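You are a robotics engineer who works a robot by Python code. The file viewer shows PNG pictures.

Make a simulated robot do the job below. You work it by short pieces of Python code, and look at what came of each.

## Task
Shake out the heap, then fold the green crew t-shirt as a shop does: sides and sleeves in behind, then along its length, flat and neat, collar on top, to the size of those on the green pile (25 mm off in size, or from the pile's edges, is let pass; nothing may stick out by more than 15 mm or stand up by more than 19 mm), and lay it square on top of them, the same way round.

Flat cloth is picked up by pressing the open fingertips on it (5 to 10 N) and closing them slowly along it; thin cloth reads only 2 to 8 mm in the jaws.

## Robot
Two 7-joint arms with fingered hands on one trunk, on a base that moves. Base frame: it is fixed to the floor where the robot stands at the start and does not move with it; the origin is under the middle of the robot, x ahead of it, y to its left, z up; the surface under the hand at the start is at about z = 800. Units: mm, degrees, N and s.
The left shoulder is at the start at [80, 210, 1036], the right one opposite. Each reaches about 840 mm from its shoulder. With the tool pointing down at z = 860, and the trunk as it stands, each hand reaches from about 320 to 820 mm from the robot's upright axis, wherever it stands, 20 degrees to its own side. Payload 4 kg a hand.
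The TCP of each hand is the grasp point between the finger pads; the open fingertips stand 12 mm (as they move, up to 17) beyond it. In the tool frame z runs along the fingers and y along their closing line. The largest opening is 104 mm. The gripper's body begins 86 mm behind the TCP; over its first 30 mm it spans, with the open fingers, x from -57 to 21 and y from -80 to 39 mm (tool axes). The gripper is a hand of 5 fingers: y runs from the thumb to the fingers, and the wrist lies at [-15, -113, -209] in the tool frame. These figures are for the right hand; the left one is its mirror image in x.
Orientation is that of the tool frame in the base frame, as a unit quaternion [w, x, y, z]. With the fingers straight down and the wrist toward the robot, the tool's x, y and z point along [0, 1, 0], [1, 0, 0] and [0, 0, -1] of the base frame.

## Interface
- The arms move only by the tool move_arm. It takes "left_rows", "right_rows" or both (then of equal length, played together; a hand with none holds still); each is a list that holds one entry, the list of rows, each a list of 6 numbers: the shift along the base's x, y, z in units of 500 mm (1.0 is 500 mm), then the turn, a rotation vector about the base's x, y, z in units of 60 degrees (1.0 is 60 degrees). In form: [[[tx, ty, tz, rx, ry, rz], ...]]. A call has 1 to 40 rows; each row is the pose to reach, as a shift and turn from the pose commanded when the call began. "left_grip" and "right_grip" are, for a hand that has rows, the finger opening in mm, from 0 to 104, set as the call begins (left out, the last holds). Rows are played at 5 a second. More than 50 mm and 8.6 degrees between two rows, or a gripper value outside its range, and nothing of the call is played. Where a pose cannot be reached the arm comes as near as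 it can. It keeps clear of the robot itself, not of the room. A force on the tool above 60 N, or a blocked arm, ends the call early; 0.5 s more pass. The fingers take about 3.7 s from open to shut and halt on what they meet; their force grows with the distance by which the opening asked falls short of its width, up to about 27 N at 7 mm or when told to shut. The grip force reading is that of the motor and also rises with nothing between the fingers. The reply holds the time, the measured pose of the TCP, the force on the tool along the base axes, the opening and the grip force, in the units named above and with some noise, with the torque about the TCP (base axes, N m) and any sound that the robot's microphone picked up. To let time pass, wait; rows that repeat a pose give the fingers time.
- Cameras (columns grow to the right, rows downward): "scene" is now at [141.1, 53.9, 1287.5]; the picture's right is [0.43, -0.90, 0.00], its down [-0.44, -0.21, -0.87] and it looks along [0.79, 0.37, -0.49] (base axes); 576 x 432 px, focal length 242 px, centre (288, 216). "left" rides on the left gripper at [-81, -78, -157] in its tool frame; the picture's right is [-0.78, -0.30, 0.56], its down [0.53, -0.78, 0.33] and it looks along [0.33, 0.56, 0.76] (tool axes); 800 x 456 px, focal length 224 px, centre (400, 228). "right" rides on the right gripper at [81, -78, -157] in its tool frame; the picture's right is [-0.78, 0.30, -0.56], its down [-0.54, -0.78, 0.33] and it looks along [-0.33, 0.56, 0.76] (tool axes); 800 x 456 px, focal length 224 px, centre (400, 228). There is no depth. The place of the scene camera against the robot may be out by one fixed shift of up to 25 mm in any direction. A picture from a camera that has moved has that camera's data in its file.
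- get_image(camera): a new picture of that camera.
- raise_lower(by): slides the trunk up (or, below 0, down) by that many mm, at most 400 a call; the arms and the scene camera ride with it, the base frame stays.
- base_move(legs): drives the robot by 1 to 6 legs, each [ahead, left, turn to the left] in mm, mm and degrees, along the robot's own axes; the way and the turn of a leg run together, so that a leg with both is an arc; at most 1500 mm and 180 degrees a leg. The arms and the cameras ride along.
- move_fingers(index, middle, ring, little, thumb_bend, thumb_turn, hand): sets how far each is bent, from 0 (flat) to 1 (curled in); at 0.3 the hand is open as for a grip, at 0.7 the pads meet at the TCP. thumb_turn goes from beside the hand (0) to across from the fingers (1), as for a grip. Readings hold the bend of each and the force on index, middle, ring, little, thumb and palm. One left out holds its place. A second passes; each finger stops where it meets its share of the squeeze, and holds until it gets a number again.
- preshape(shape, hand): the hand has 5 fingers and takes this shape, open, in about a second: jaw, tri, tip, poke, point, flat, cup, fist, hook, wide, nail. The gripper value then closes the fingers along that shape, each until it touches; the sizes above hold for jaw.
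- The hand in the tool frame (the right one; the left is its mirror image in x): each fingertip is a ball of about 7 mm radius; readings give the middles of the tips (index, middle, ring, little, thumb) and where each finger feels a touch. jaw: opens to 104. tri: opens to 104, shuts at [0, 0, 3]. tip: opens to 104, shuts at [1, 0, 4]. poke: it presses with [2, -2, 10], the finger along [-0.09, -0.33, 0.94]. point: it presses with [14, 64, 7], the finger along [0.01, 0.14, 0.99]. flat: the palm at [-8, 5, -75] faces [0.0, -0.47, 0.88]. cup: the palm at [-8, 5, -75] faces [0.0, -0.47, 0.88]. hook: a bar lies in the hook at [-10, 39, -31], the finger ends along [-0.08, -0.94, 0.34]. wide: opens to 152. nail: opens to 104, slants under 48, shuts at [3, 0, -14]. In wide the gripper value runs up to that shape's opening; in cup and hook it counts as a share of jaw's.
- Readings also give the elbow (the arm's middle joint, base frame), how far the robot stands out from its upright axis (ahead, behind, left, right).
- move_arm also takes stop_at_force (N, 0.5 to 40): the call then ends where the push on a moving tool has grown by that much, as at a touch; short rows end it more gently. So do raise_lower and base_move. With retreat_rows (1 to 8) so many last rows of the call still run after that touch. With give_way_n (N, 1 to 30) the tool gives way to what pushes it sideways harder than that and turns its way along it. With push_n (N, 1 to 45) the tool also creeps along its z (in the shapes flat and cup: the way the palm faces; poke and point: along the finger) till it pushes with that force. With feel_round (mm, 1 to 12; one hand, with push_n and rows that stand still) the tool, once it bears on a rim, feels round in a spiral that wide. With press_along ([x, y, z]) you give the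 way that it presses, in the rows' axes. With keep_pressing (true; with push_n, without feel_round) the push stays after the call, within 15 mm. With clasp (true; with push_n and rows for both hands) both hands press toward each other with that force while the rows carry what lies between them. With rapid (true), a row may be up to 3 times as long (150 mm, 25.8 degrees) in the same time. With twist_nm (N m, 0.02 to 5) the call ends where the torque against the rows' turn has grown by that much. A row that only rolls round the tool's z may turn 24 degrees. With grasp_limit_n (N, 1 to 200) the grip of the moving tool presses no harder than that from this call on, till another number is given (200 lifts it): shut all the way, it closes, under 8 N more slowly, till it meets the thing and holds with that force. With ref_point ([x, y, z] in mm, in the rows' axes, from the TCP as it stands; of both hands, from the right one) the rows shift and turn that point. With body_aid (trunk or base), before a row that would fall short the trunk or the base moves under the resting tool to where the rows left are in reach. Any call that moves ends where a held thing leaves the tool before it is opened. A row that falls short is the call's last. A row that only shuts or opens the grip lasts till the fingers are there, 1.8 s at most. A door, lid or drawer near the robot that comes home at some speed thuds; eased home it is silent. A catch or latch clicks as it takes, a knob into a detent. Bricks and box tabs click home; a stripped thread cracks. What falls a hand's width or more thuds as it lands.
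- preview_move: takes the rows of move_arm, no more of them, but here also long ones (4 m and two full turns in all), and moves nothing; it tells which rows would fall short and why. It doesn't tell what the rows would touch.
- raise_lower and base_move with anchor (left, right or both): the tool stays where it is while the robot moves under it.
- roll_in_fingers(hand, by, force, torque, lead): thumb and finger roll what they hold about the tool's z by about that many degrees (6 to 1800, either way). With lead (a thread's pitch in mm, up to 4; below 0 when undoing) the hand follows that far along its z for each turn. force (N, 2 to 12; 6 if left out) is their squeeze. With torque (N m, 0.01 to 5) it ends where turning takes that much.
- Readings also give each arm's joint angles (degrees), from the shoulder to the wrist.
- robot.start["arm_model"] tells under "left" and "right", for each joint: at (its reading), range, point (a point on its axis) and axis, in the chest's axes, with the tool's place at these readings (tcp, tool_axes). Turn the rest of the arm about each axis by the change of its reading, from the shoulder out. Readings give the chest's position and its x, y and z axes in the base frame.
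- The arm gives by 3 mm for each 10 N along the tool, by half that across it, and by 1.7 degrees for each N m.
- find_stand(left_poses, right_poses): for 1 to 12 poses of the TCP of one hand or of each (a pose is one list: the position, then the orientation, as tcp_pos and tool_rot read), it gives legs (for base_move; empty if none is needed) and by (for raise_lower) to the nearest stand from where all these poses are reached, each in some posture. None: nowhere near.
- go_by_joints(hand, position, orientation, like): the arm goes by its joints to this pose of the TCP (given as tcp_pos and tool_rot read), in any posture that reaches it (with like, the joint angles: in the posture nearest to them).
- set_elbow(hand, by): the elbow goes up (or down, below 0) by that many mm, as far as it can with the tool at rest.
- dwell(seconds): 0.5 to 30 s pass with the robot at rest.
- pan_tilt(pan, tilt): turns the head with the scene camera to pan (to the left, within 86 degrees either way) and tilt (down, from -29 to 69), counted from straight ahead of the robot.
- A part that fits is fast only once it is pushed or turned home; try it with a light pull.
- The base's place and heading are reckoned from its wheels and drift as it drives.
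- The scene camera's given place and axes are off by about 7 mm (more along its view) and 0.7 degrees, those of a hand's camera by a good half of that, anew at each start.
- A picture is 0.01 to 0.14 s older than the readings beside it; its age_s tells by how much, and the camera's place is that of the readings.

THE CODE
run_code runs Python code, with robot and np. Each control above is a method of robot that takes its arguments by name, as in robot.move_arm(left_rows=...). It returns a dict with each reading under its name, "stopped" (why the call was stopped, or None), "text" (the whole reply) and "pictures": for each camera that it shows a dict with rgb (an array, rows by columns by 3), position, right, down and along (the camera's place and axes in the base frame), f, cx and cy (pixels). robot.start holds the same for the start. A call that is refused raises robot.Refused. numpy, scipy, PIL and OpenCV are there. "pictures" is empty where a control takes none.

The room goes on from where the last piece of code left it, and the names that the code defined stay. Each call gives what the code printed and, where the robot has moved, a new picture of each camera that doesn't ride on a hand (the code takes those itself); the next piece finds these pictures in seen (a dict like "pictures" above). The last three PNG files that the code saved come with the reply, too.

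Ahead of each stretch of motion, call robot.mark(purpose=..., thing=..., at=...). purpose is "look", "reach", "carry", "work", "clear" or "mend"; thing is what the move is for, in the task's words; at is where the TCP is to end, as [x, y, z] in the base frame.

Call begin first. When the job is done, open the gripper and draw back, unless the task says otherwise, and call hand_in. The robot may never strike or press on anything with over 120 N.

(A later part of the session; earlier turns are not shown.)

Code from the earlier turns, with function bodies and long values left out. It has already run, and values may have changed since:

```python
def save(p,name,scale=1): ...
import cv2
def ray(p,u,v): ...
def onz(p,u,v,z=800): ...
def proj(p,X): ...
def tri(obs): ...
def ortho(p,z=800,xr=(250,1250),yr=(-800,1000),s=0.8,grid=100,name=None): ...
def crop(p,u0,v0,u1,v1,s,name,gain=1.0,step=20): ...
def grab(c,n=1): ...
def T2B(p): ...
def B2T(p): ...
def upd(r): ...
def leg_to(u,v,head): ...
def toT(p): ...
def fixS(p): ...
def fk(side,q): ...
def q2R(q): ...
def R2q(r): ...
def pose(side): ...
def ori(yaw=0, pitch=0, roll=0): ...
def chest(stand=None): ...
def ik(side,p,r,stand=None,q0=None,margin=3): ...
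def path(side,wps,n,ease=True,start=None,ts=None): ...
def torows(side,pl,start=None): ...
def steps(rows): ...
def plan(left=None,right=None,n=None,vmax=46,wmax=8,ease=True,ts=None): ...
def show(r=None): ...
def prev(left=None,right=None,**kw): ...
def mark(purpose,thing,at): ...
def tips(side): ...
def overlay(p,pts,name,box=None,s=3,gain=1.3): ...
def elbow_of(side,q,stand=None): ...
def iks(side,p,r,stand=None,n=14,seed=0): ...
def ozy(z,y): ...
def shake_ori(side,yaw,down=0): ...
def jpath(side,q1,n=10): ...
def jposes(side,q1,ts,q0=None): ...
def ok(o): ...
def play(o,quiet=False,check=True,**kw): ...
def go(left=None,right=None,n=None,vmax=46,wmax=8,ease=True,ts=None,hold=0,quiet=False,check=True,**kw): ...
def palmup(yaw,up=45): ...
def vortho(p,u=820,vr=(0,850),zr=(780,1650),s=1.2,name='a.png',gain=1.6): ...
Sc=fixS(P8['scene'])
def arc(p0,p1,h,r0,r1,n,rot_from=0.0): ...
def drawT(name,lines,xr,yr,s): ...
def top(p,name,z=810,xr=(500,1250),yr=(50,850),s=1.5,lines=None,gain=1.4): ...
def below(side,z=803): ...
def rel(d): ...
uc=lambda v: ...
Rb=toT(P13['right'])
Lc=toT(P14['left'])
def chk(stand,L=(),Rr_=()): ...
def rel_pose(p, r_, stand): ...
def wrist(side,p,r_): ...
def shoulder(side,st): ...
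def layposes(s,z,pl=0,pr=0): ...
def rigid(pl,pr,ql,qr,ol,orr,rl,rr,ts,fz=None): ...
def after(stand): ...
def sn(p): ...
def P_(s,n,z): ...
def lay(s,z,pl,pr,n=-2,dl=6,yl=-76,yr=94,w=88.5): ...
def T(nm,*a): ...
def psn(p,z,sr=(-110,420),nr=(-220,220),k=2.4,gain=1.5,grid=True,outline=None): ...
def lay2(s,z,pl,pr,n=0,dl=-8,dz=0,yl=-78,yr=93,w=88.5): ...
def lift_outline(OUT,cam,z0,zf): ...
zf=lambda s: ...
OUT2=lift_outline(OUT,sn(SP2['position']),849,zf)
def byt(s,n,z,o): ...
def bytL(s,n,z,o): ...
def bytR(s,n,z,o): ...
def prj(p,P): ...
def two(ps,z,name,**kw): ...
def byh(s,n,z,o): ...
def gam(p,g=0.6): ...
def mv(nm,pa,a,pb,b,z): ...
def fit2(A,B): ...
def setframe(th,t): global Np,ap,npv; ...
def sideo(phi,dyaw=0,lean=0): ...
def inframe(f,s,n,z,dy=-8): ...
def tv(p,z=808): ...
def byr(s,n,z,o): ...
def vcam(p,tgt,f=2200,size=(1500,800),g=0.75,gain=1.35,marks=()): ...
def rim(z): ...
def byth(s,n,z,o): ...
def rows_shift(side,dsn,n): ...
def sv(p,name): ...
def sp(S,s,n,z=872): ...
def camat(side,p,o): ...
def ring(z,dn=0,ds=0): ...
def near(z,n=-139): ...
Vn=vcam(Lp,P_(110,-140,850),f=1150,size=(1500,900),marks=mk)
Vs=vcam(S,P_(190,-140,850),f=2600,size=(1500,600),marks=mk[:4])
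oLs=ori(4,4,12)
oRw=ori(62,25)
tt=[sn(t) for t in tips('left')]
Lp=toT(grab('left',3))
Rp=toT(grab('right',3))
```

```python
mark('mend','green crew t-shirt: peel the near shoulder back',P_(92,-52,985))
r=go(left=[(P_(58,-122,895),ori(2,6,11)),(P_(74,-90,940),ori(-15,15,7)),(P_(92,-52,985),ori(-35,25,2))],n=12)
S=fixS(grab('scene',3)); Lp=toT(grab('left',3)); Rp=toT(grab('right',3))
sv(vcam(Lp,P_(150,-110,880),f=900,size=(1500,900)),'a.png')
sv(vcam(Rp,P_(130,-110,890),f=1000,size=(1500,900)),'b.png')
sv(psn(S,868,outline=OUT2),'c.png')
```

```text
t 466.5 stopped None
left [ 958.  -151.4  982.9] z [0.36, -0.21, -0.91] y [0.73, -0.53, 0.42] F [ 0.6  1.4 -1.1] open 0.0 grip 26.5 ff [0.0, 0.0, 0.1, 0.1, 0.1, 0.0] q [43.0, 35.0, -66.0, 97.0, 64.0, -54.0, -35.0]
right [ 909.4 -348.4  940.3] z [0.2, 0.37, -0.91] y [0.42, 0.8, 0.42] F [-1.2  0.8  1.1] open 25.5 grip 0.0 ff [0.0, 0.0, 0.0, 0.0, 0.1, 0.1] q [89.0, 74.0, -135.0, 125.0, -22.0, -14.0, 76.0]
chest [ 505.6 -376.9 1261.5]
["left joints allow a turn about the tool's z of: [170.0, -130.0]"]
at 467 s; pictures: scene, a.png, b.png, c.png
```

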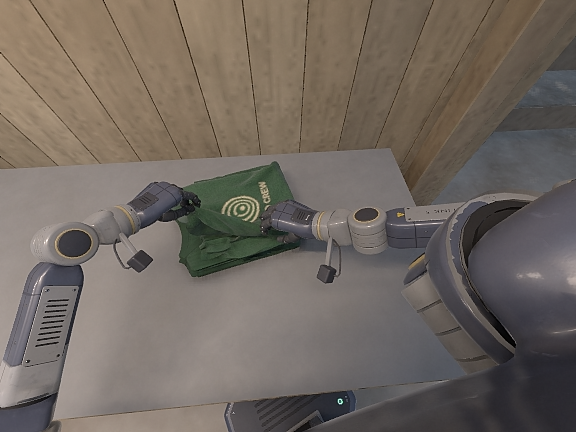

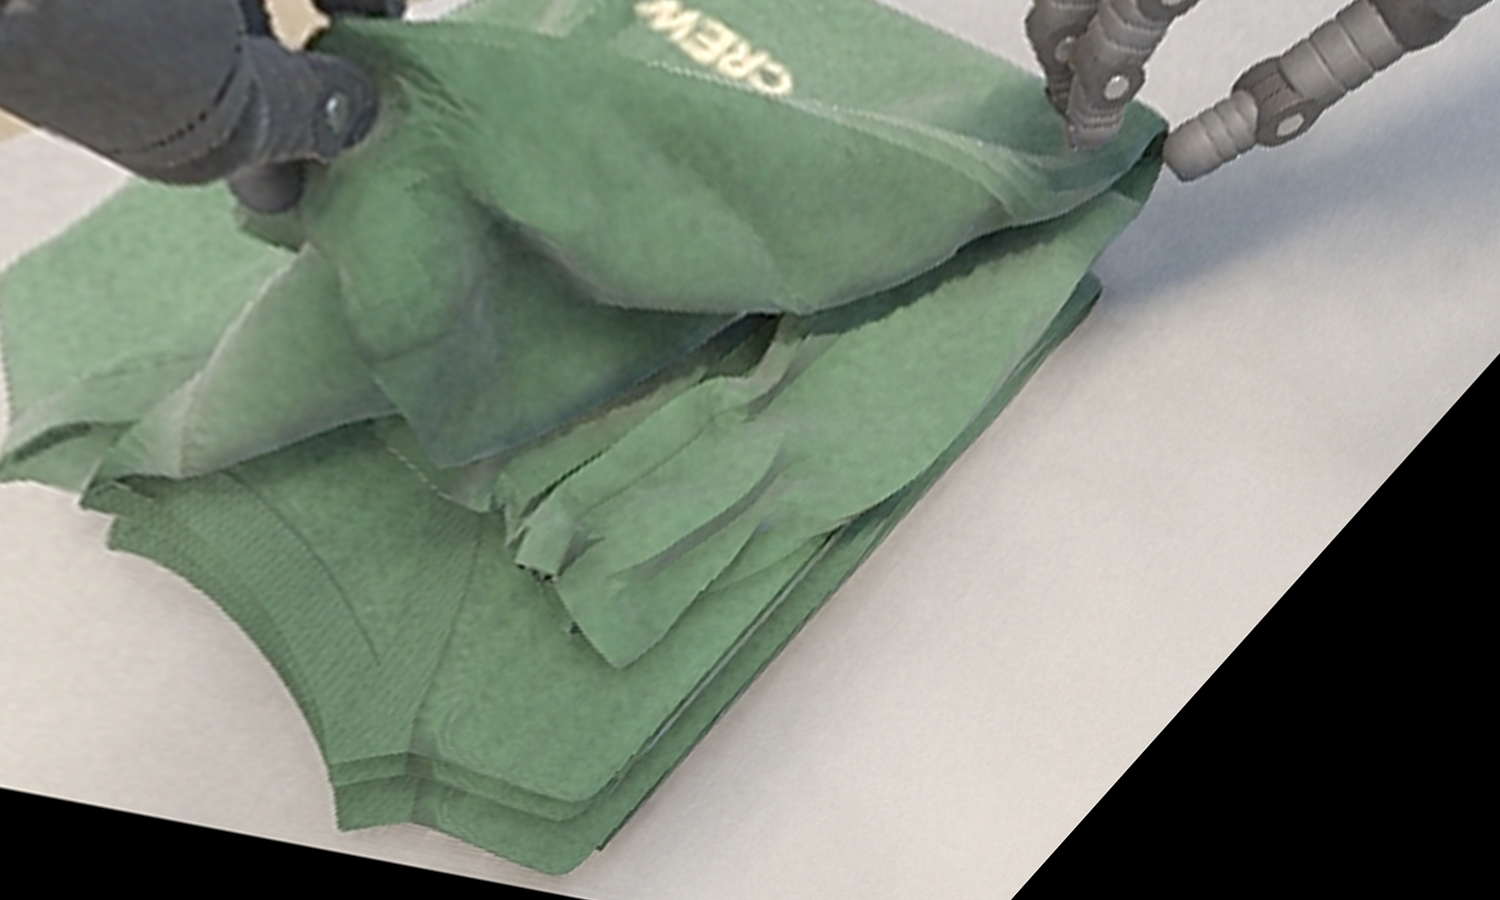

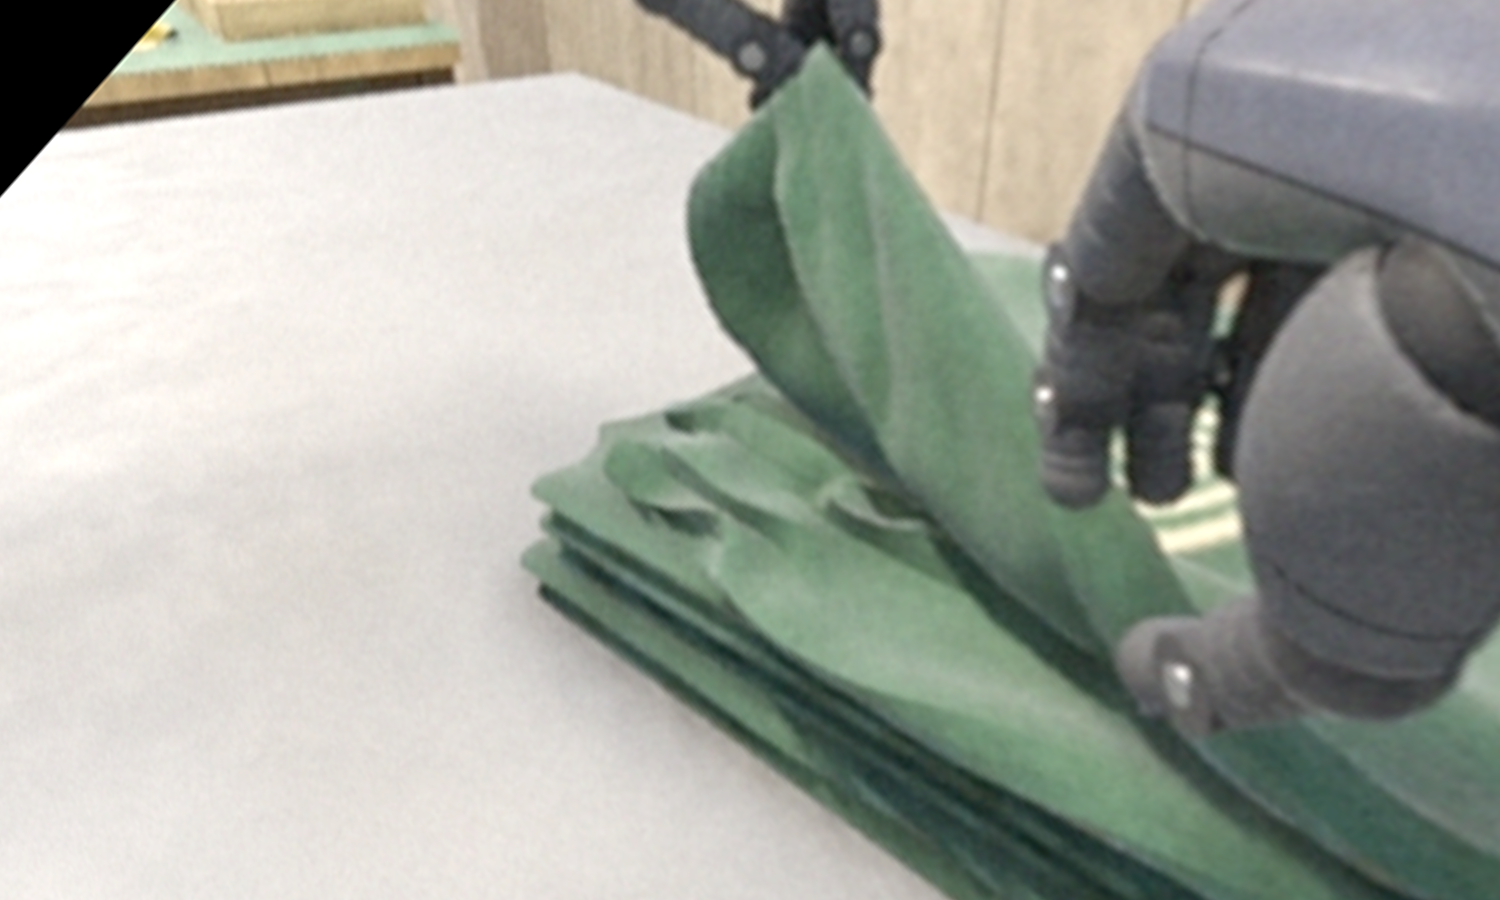

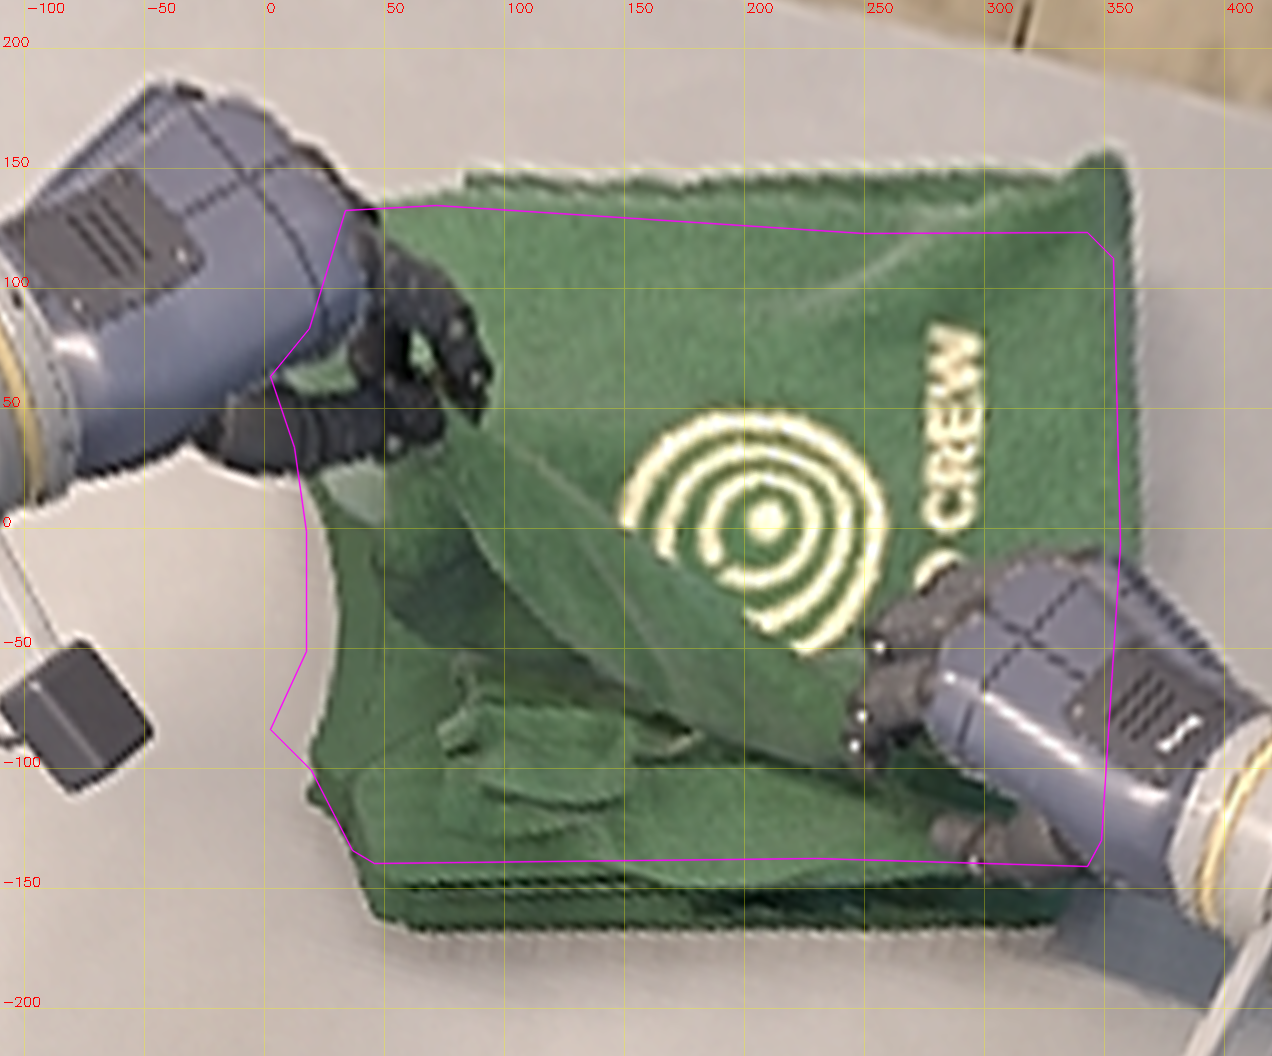

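```python
Lp=toT(grab('left',6)); Rp=toT(grab('right',6)); S=fixS(grab('scene',6))
LP_a,RP_a,SP_a=Lp,Rp,S
VL=vcam(Lp,P_(120,-100,872),f=2000,size=(1500,950),gain=1.5); sv(VL,'a.png')
VR=vcam(Rp,P_(125,-100,875),f=2200,size=(1500,800),gain=1.25); sv(VR,'b.png')
VS=vcam(S,P_(135,-100,872),f=4500,size=(1500,800),gain=1.5); sv(VS,'c.png')
print(sn(Lp['position']),sn(Rp['position']))
```

```text
[  43.4 -204.9 1088.6] [ 315.2 -302.9 1050.7]
at 467 s; pictures: a.png, b.png, c.png
```

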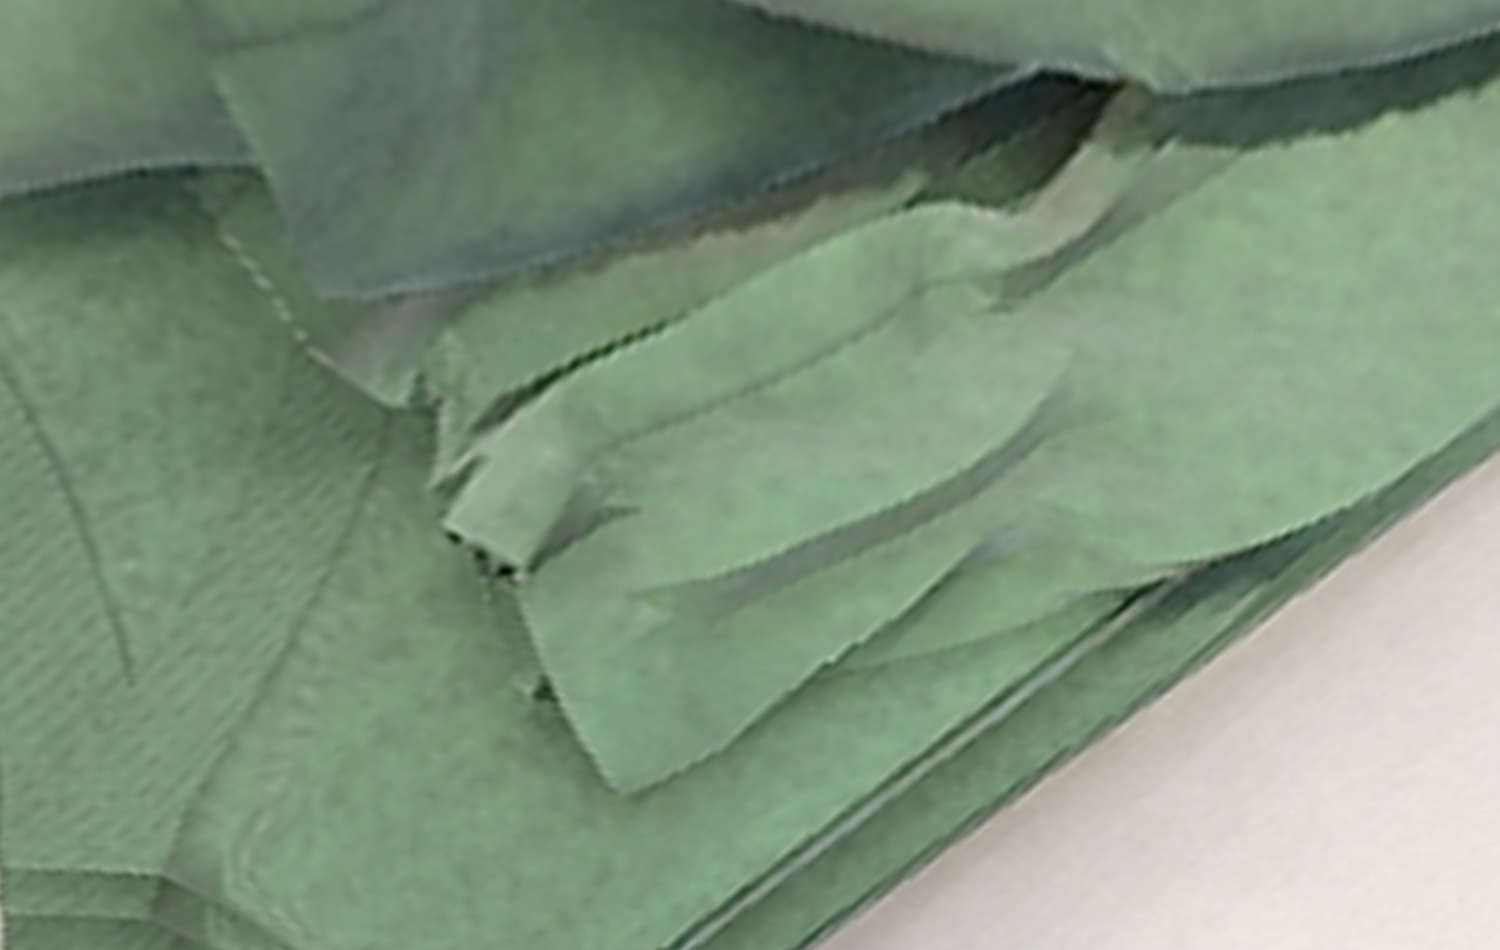

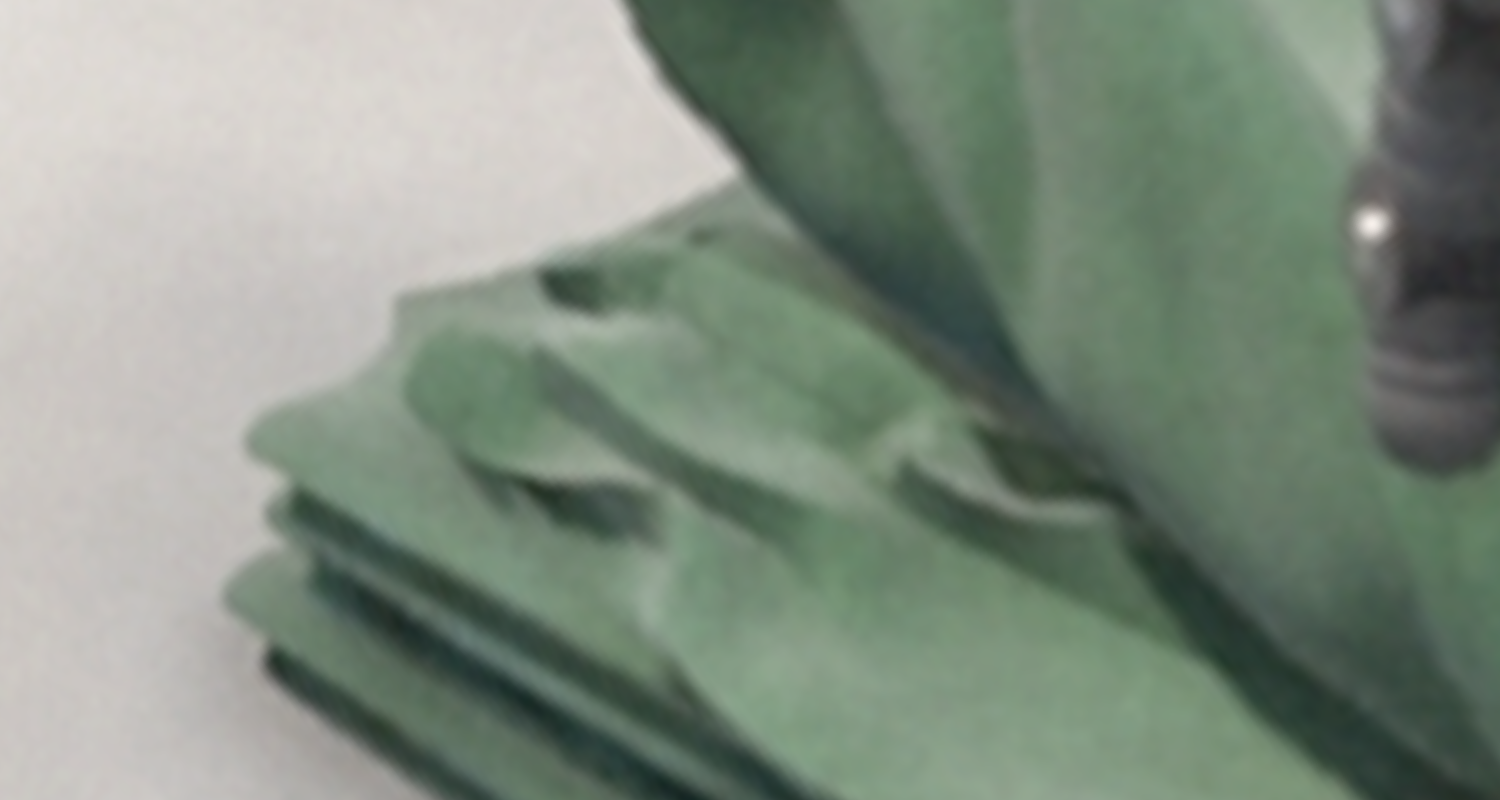

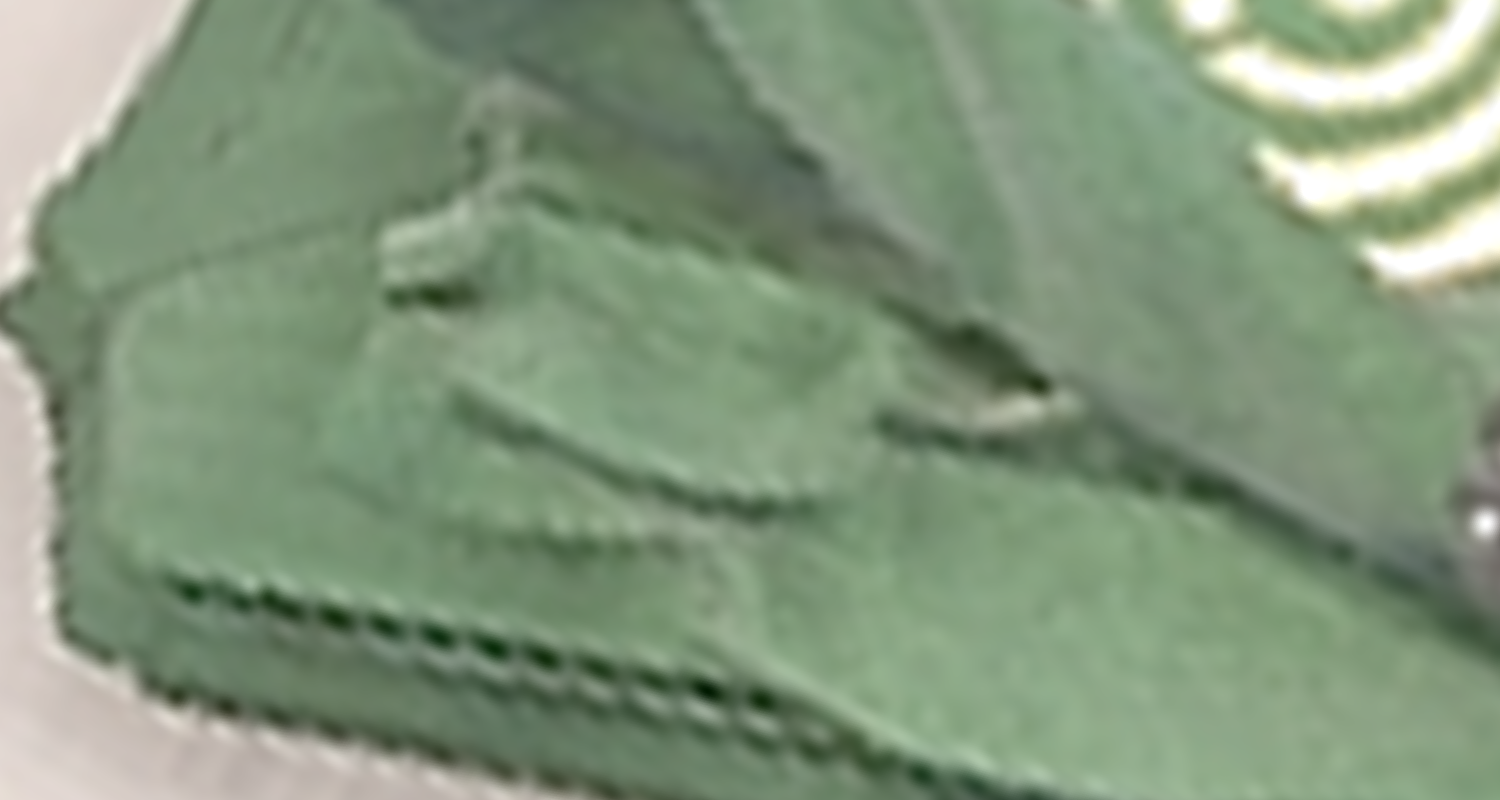

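```python
T('tube end',(VL,487,550),(VS,390,265),(VR,548,278))
T('outer corner',(VL,625,793),(VS,320,470),(VR,410,385))
T('kink',(VL,1000,295),(VS,880,420),(VR,900,465))
T('edge top',(VL,570,390),(VS,520,205),(VR,690,255))
T('pleat start',(VL,640,595),(VS,455,385),(VR,535,350))
T('outer notch',(VL,990,540),(VS,700,535),(VR,665,495))
T('edge far pt',(VL,1160,145),(VS,1065,405),(VR,1115,510))
T('under ridge',(VL,445,335),(VS,500,85))
for uv in [(400,403),(310,350),(225,235),(320,297),(215,70)]:
    print(uv,sn(onz(VL,uv[0],uv[1],863)))
sv(psn(Lp,872,outline=OUT2,sr=(0,370),nr=(-180,30),k=4,gain=1.9),'a.png')
# pile corners of the three shirts
Vp=vcam(Lp,P_(40,-110,850),f=2000,size=(1300,800),gain=1.5,marks=[(ring(858.5),(255,0,0))]); sv(Vp,'b.png')
```

```text
tube end [ 81.6 -98.  882.5] [4.3 3.4 4. ]
outer corner [  79.8 -128.2  873.5] [3.3 3.6 1.9]
kink [ 156.8 -103.   881.1] [1.8 1.2 1.4]
edge top [100.  -86.8 888.6] [3.6 4.5 3. ]
pleat start [  94.5 -112.6  879.7] [3.7 1.6 3.2]
outer notch [ 135.1 -127.4  877.6] [0.8 1.  1.1]
edge far pt [185.9 -97.3 885.5] [2.3 4.2 2.7]
under ridge [ 91.3 -79.  906.3] [2.5 2.5]
(400, 403) [ 91.8 -58.8 863. ]
(310, 350) [ 86.4 -44.1 863. ]
(225, 235) [ 86.5 -19.7 863. ]
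(320, 297) [ 91.9 -37.1 863. ]
(215, 70) [100.2   8.7 863. ]
at 467 s; pictures: a.png, b.png
```

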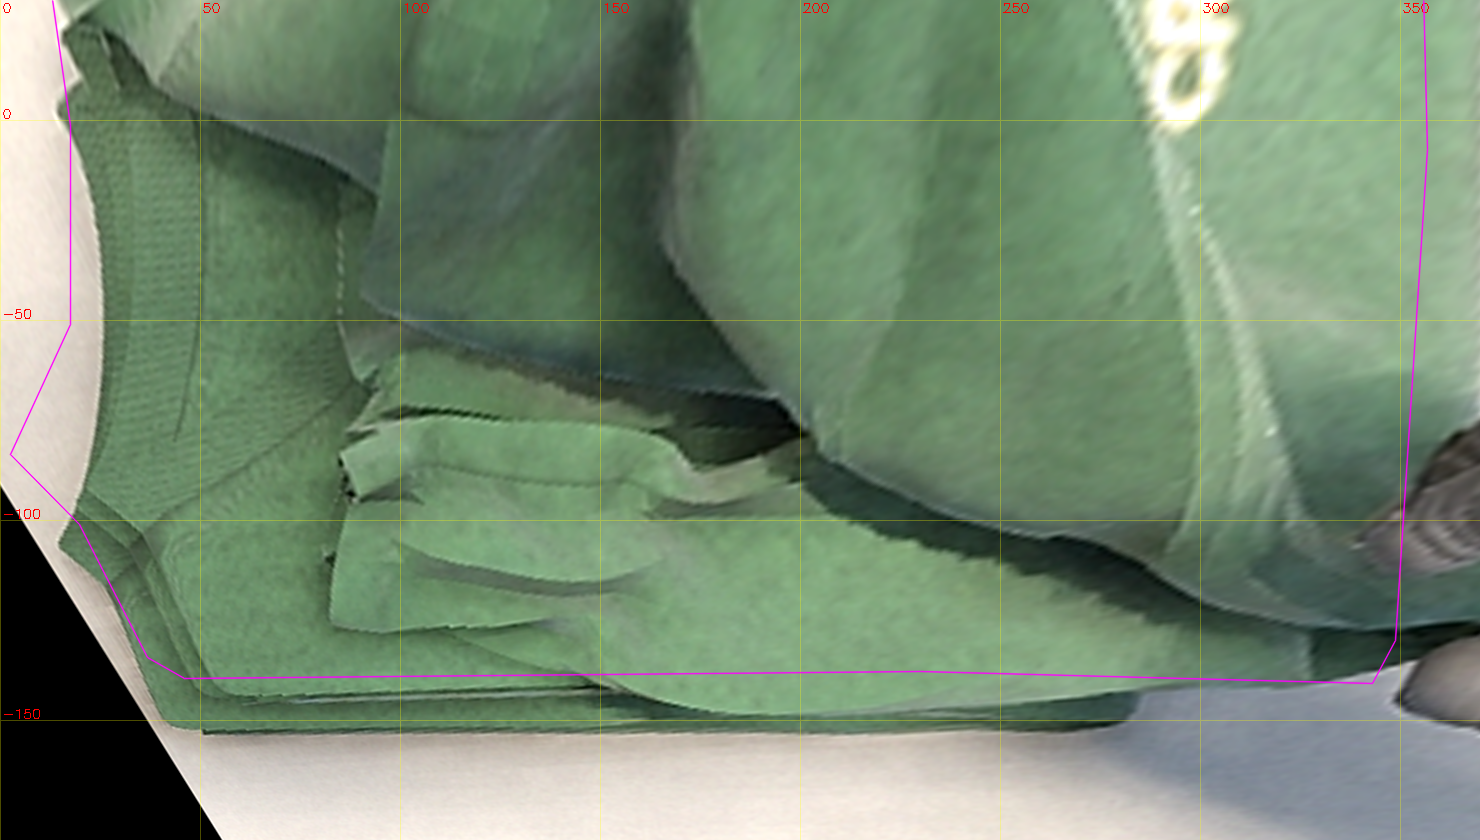

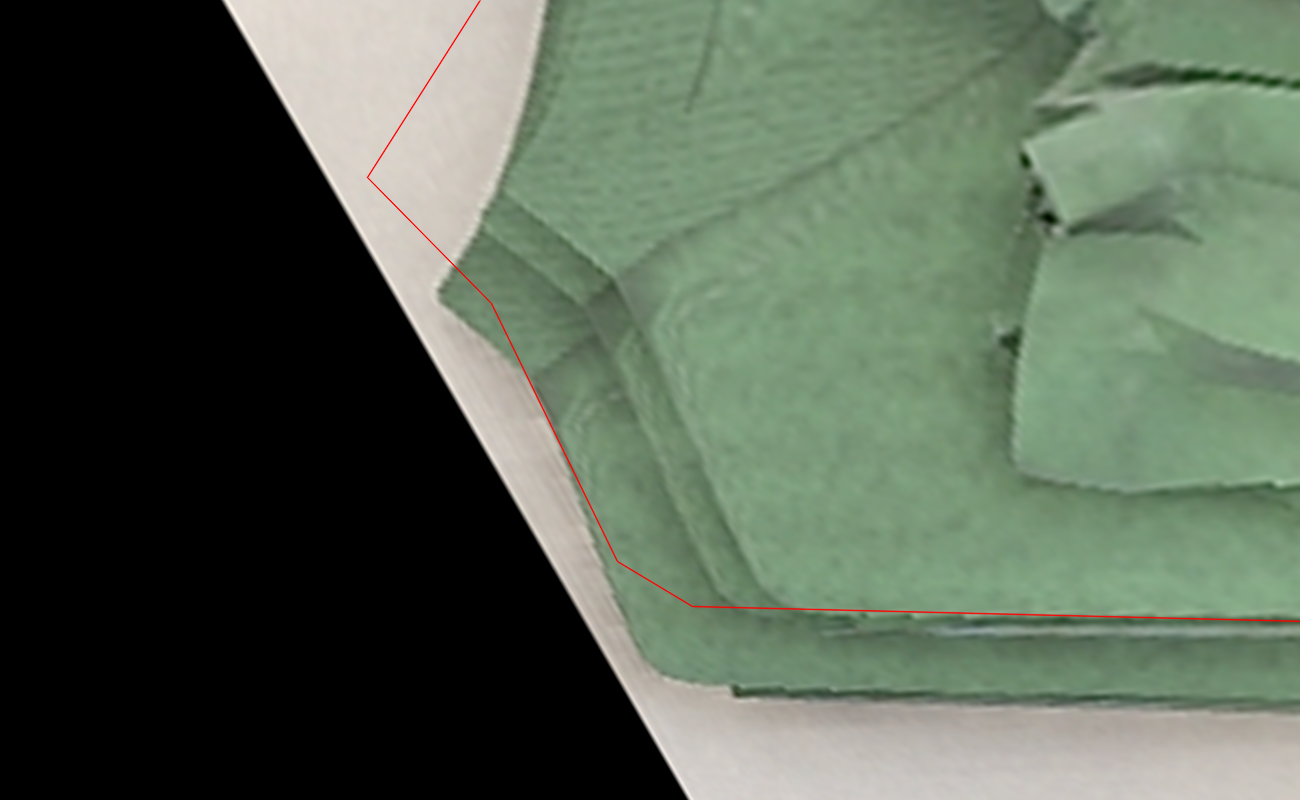

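```python
names=['S0','S1','Sa','Sb','Sc','SP0','SP1','SP2','SP3','SP4','SP5','SP6']
ims=[]
for nme in names:
    im=np.clip(255*(globals()[nme]['rgb']/255.)**0.8*1.2,0,255).astype(np.uint8).copy()
    cv2.putText(im,nme,(10,30),0,1,(255,0,0),2); ims.append(im)
sv(np.vstack([np.hstack(ims[i:i+3]) for i in range(0,12,3)]),'a.png')
names=['L0','R0','R2','L4','R3','L1','Rb','Lc']
ims=[]
for nme in names:
    im=np.clip(255*(globals()[nme]['rgb']/255.)**0.8*1.2,0,255).astype(np.uint8).copy()
    cv2.putText(im,nme,(10,30),0,1,(255,0,0),2); ims.append(im)
sv(np.vstack([np.hstack(ims[i:i+2]) for i in range(0,8,2)]),'b.png')
```

```text
at 467 s; pictures: a.png, b.png
```

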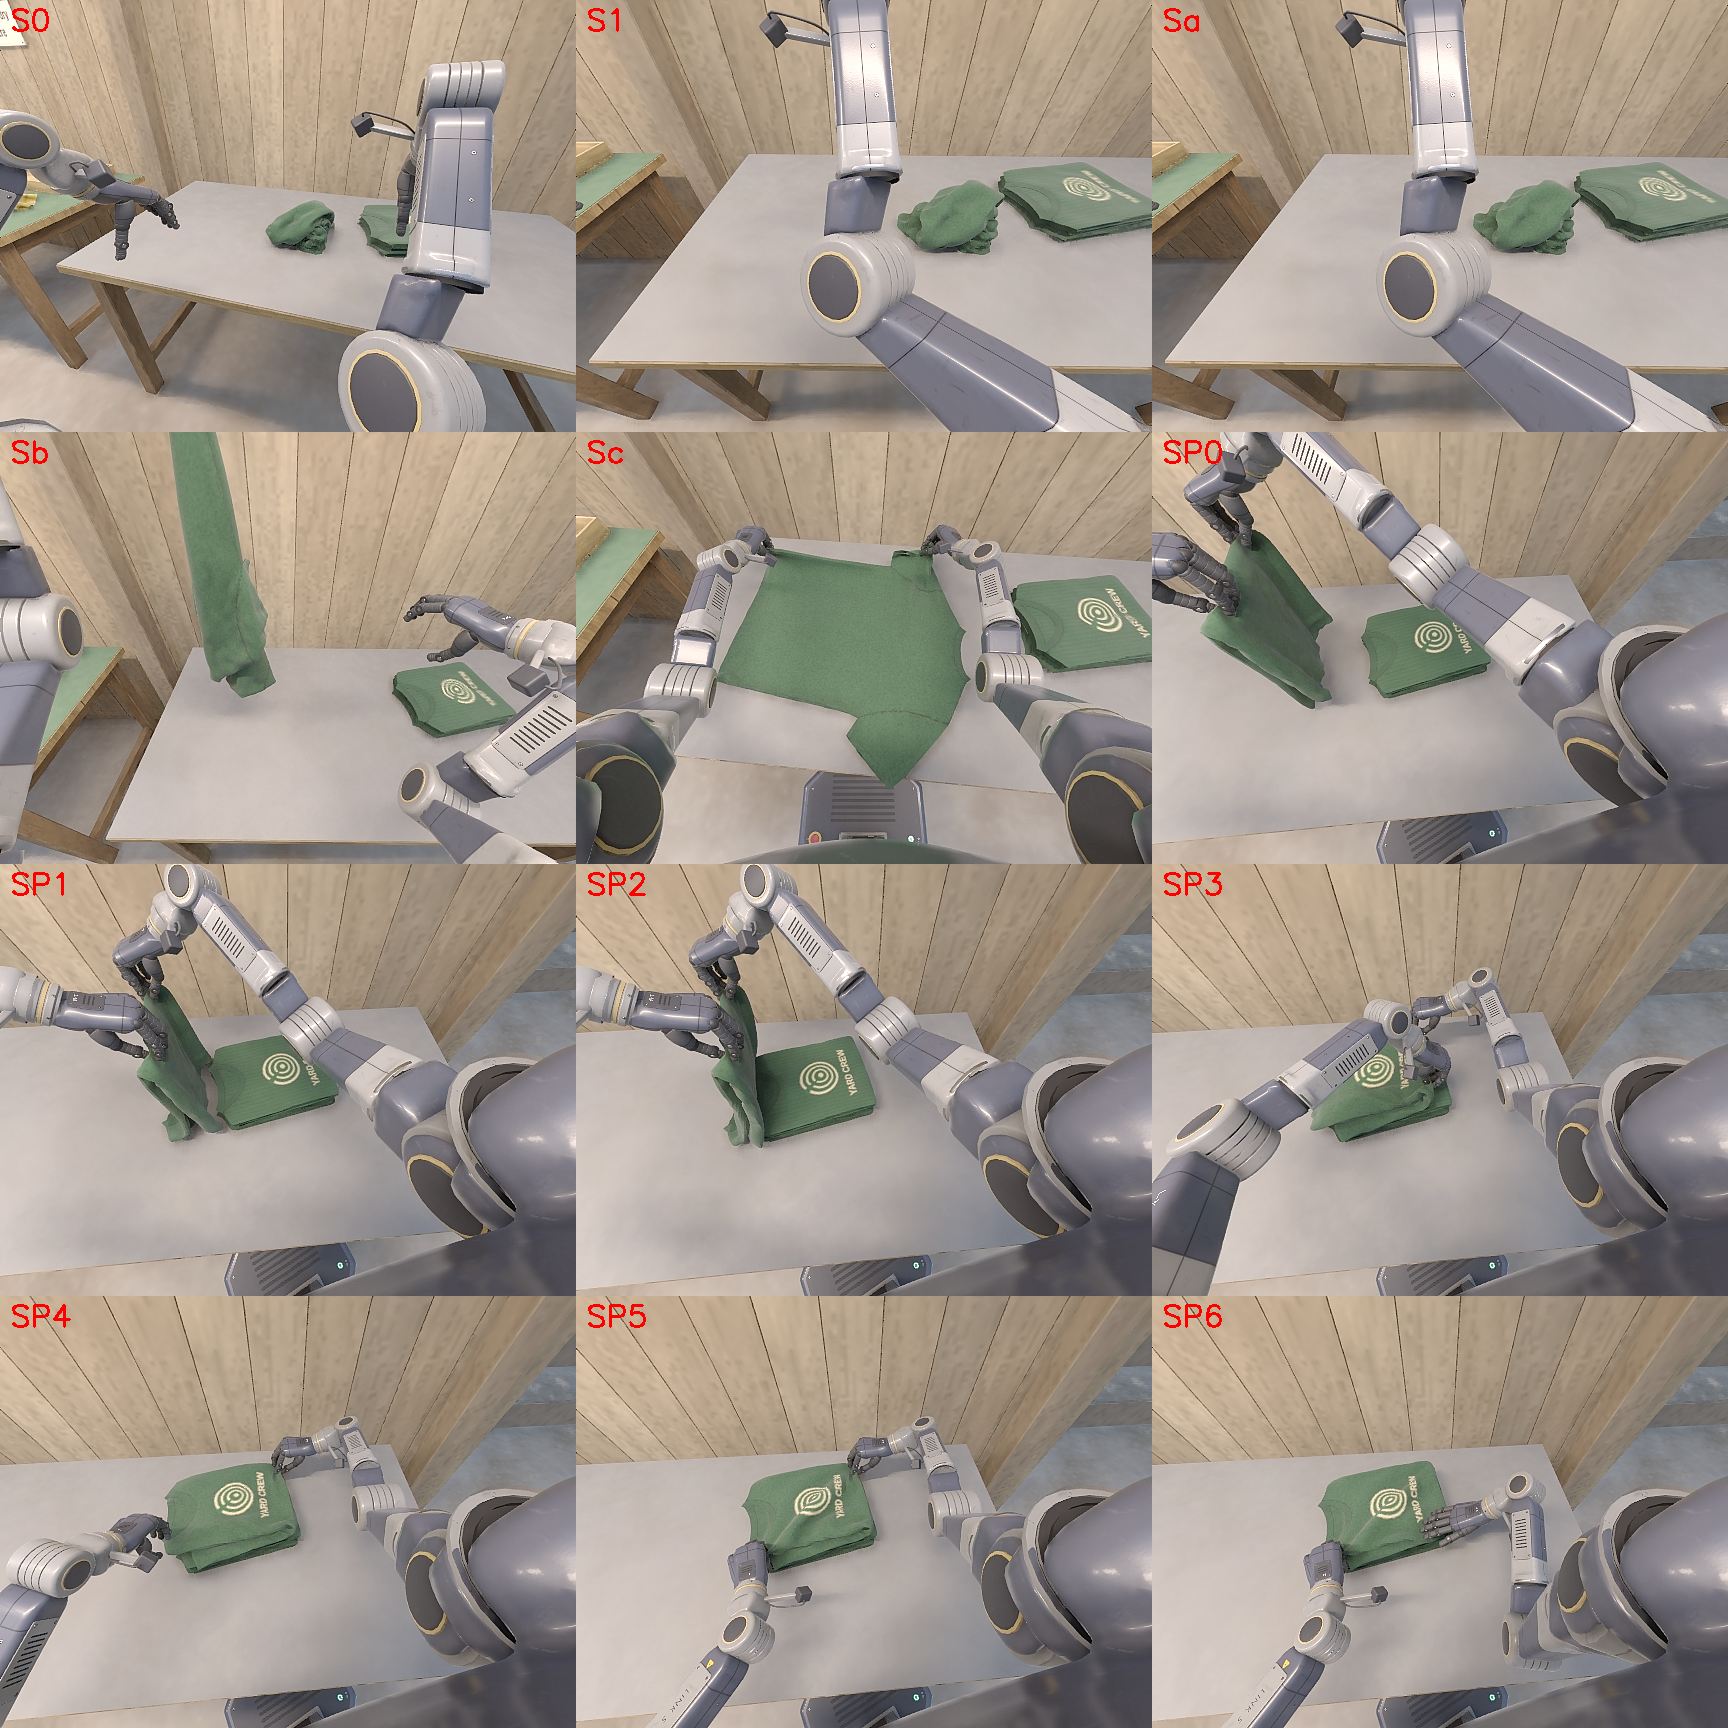

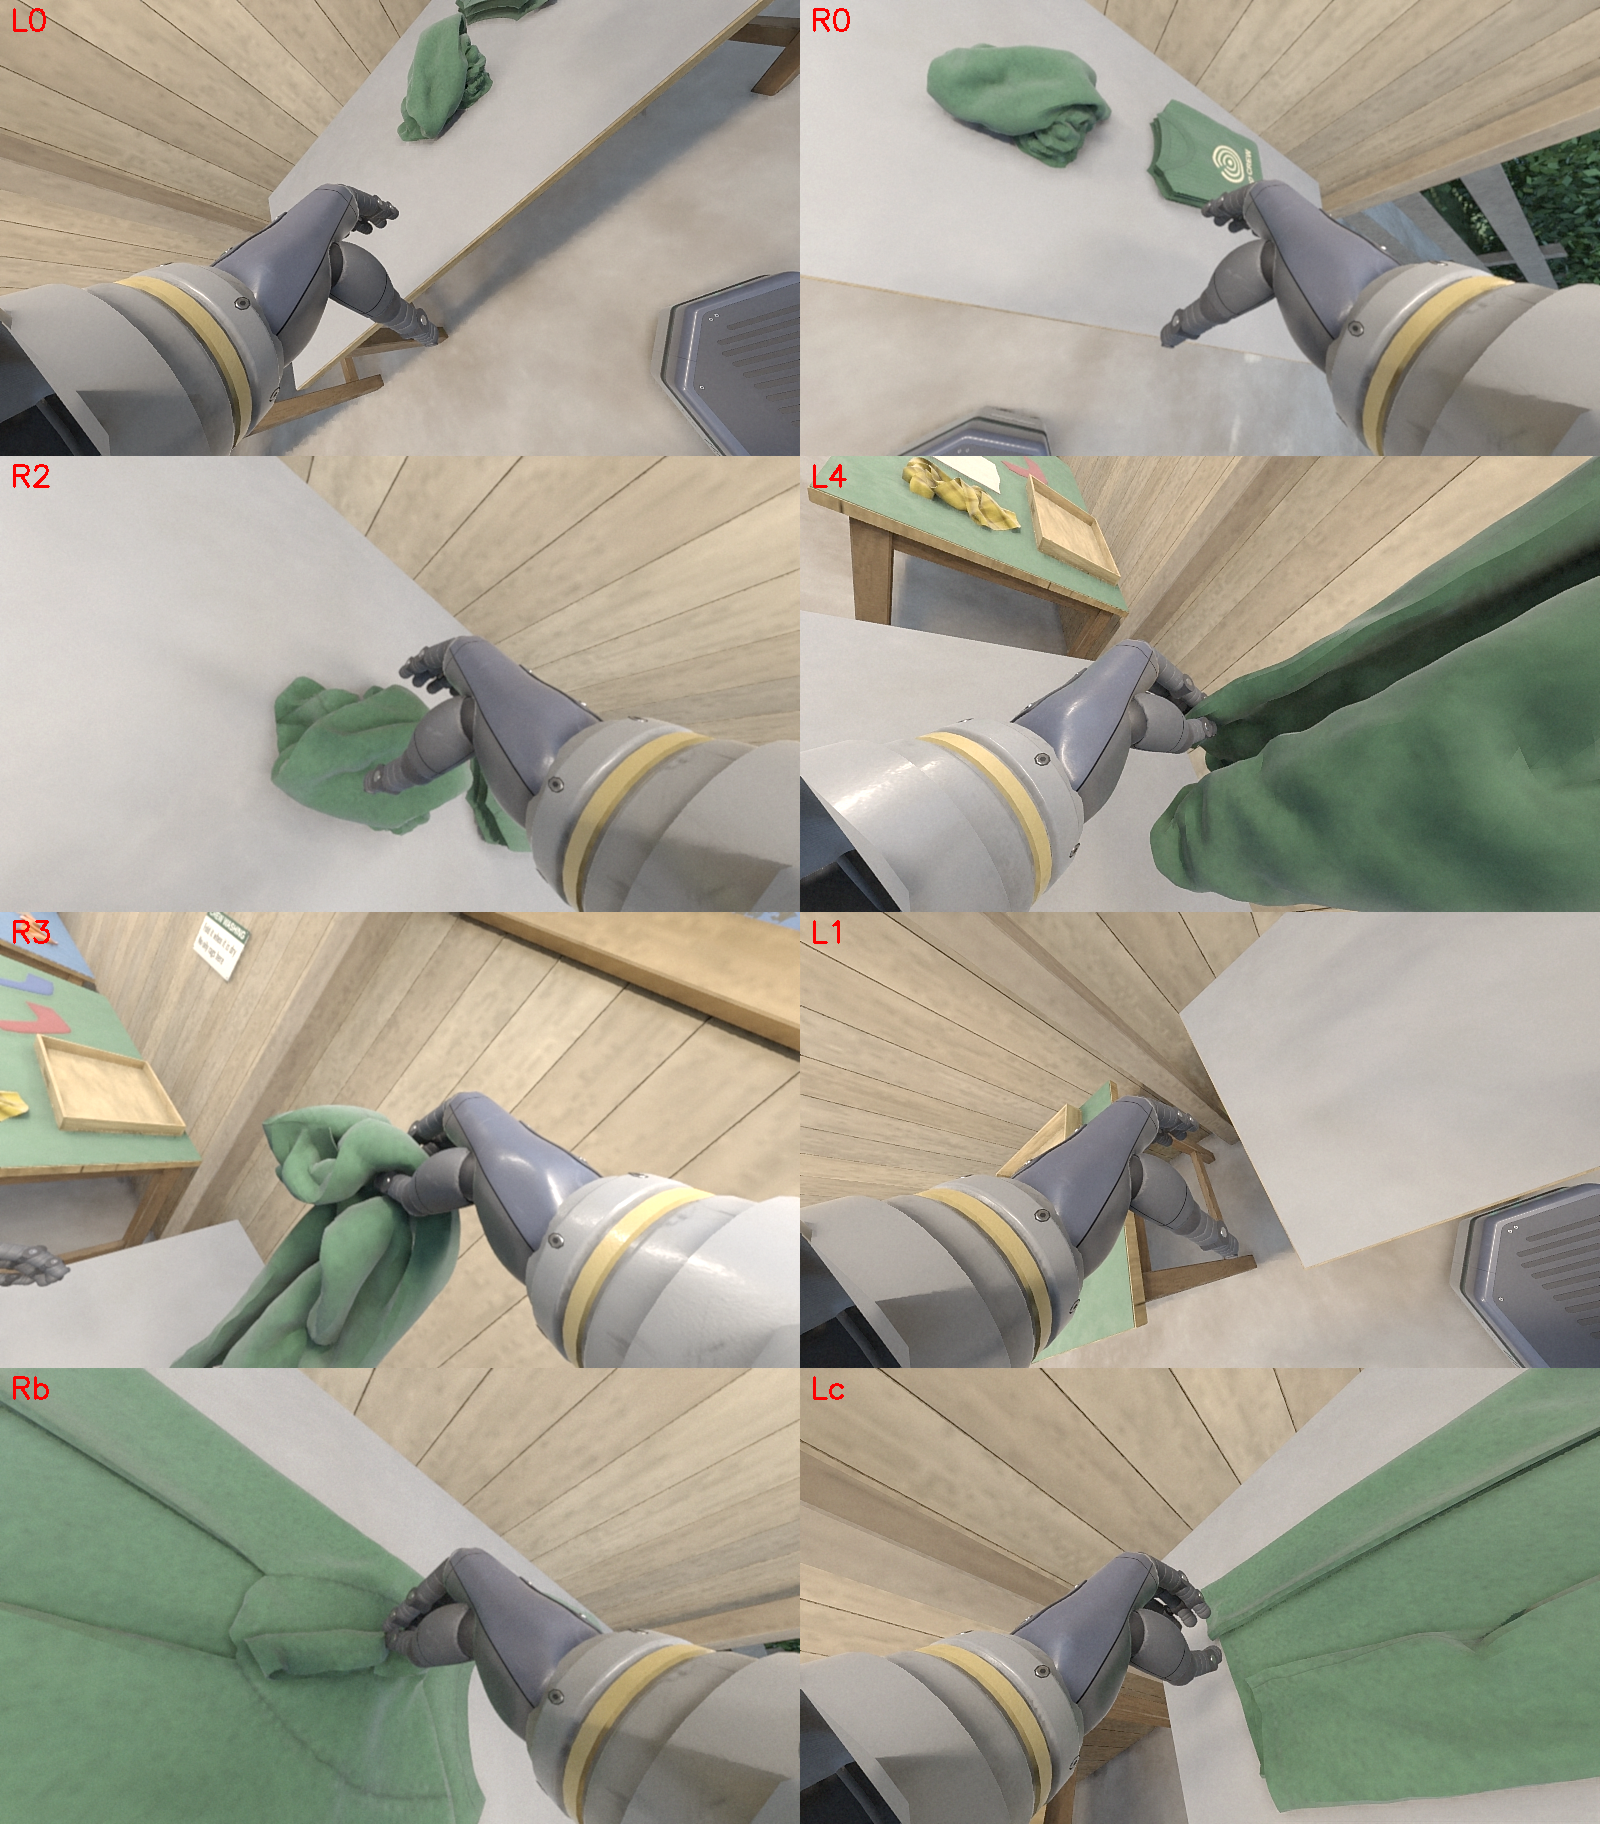

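```python
def top(p,z,xr,yr,k=2.0,gain=1.3):
    X,Y=np.meshgrid(np.arange(xr[1],xr[0],-1/k),np.arange(yr[1],yr[0],-1/k),indexing='ij')
    D=np.stack([X,Y,np.full_like(X,z)],-1)-p['position'];w=D@p['along']
    u=p['cx']+p['f']*(D@p['right'])/w;v=p['cy']+p['f']*(D@p['down'])/w; u[w<0]=-9
    im=cv2.remap(np.clip(p['rgb']*gain,0,255).astype(np.uint8),(u-.5).astype(np.float32),(v-.5).astype(np.float32),cv2.INTER_CUBIC)
    for x in range(int(np.ceil(xr[0]/50))*50,xr[1],50):
        r_=int((xr[1]-x)*k);cv2.line(im,(0,r_),(im.shape[1],r_),(200,200,0),1);cv2.putText(im,str(x),(0,r_),0,.5,(255,0,0),1)
    for y in range(int(np.ceil(yr[0]/50))*50,yr[1],100):
        c_=int((yr[1]-y)*k);cv2.putText(im,str(y),(c_,14),0,.5,(255,0,0),1)
    return im
print(Lc['position'],Rb['position'],Sc['position'])
c=Lc['position']; sv(top(Lc,805,(int(c[0])-100,int(c[0])+450),(int(c[1])-450,int(c[1])+250)),'a.png')
c=Rb['position']; sv(top(Rb,805,(int(c[0])-100,int(c[0])+450),(int(c[1])-300,int(c[1])+400)),'b.png')
c=Sc['position']; sv(top(Sc,803,(int(c[0])+50,int(c[0])+850),(int(c[1])-500,int(c[1])+500),k=1.4),'c.png')
```

```text
[ 836.1  662.7 1035.2] [833.9 349.  990.1] [ 556.9  360.3 1403.7]
at 467 s; pictures: a.png, b.png, c.png
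```

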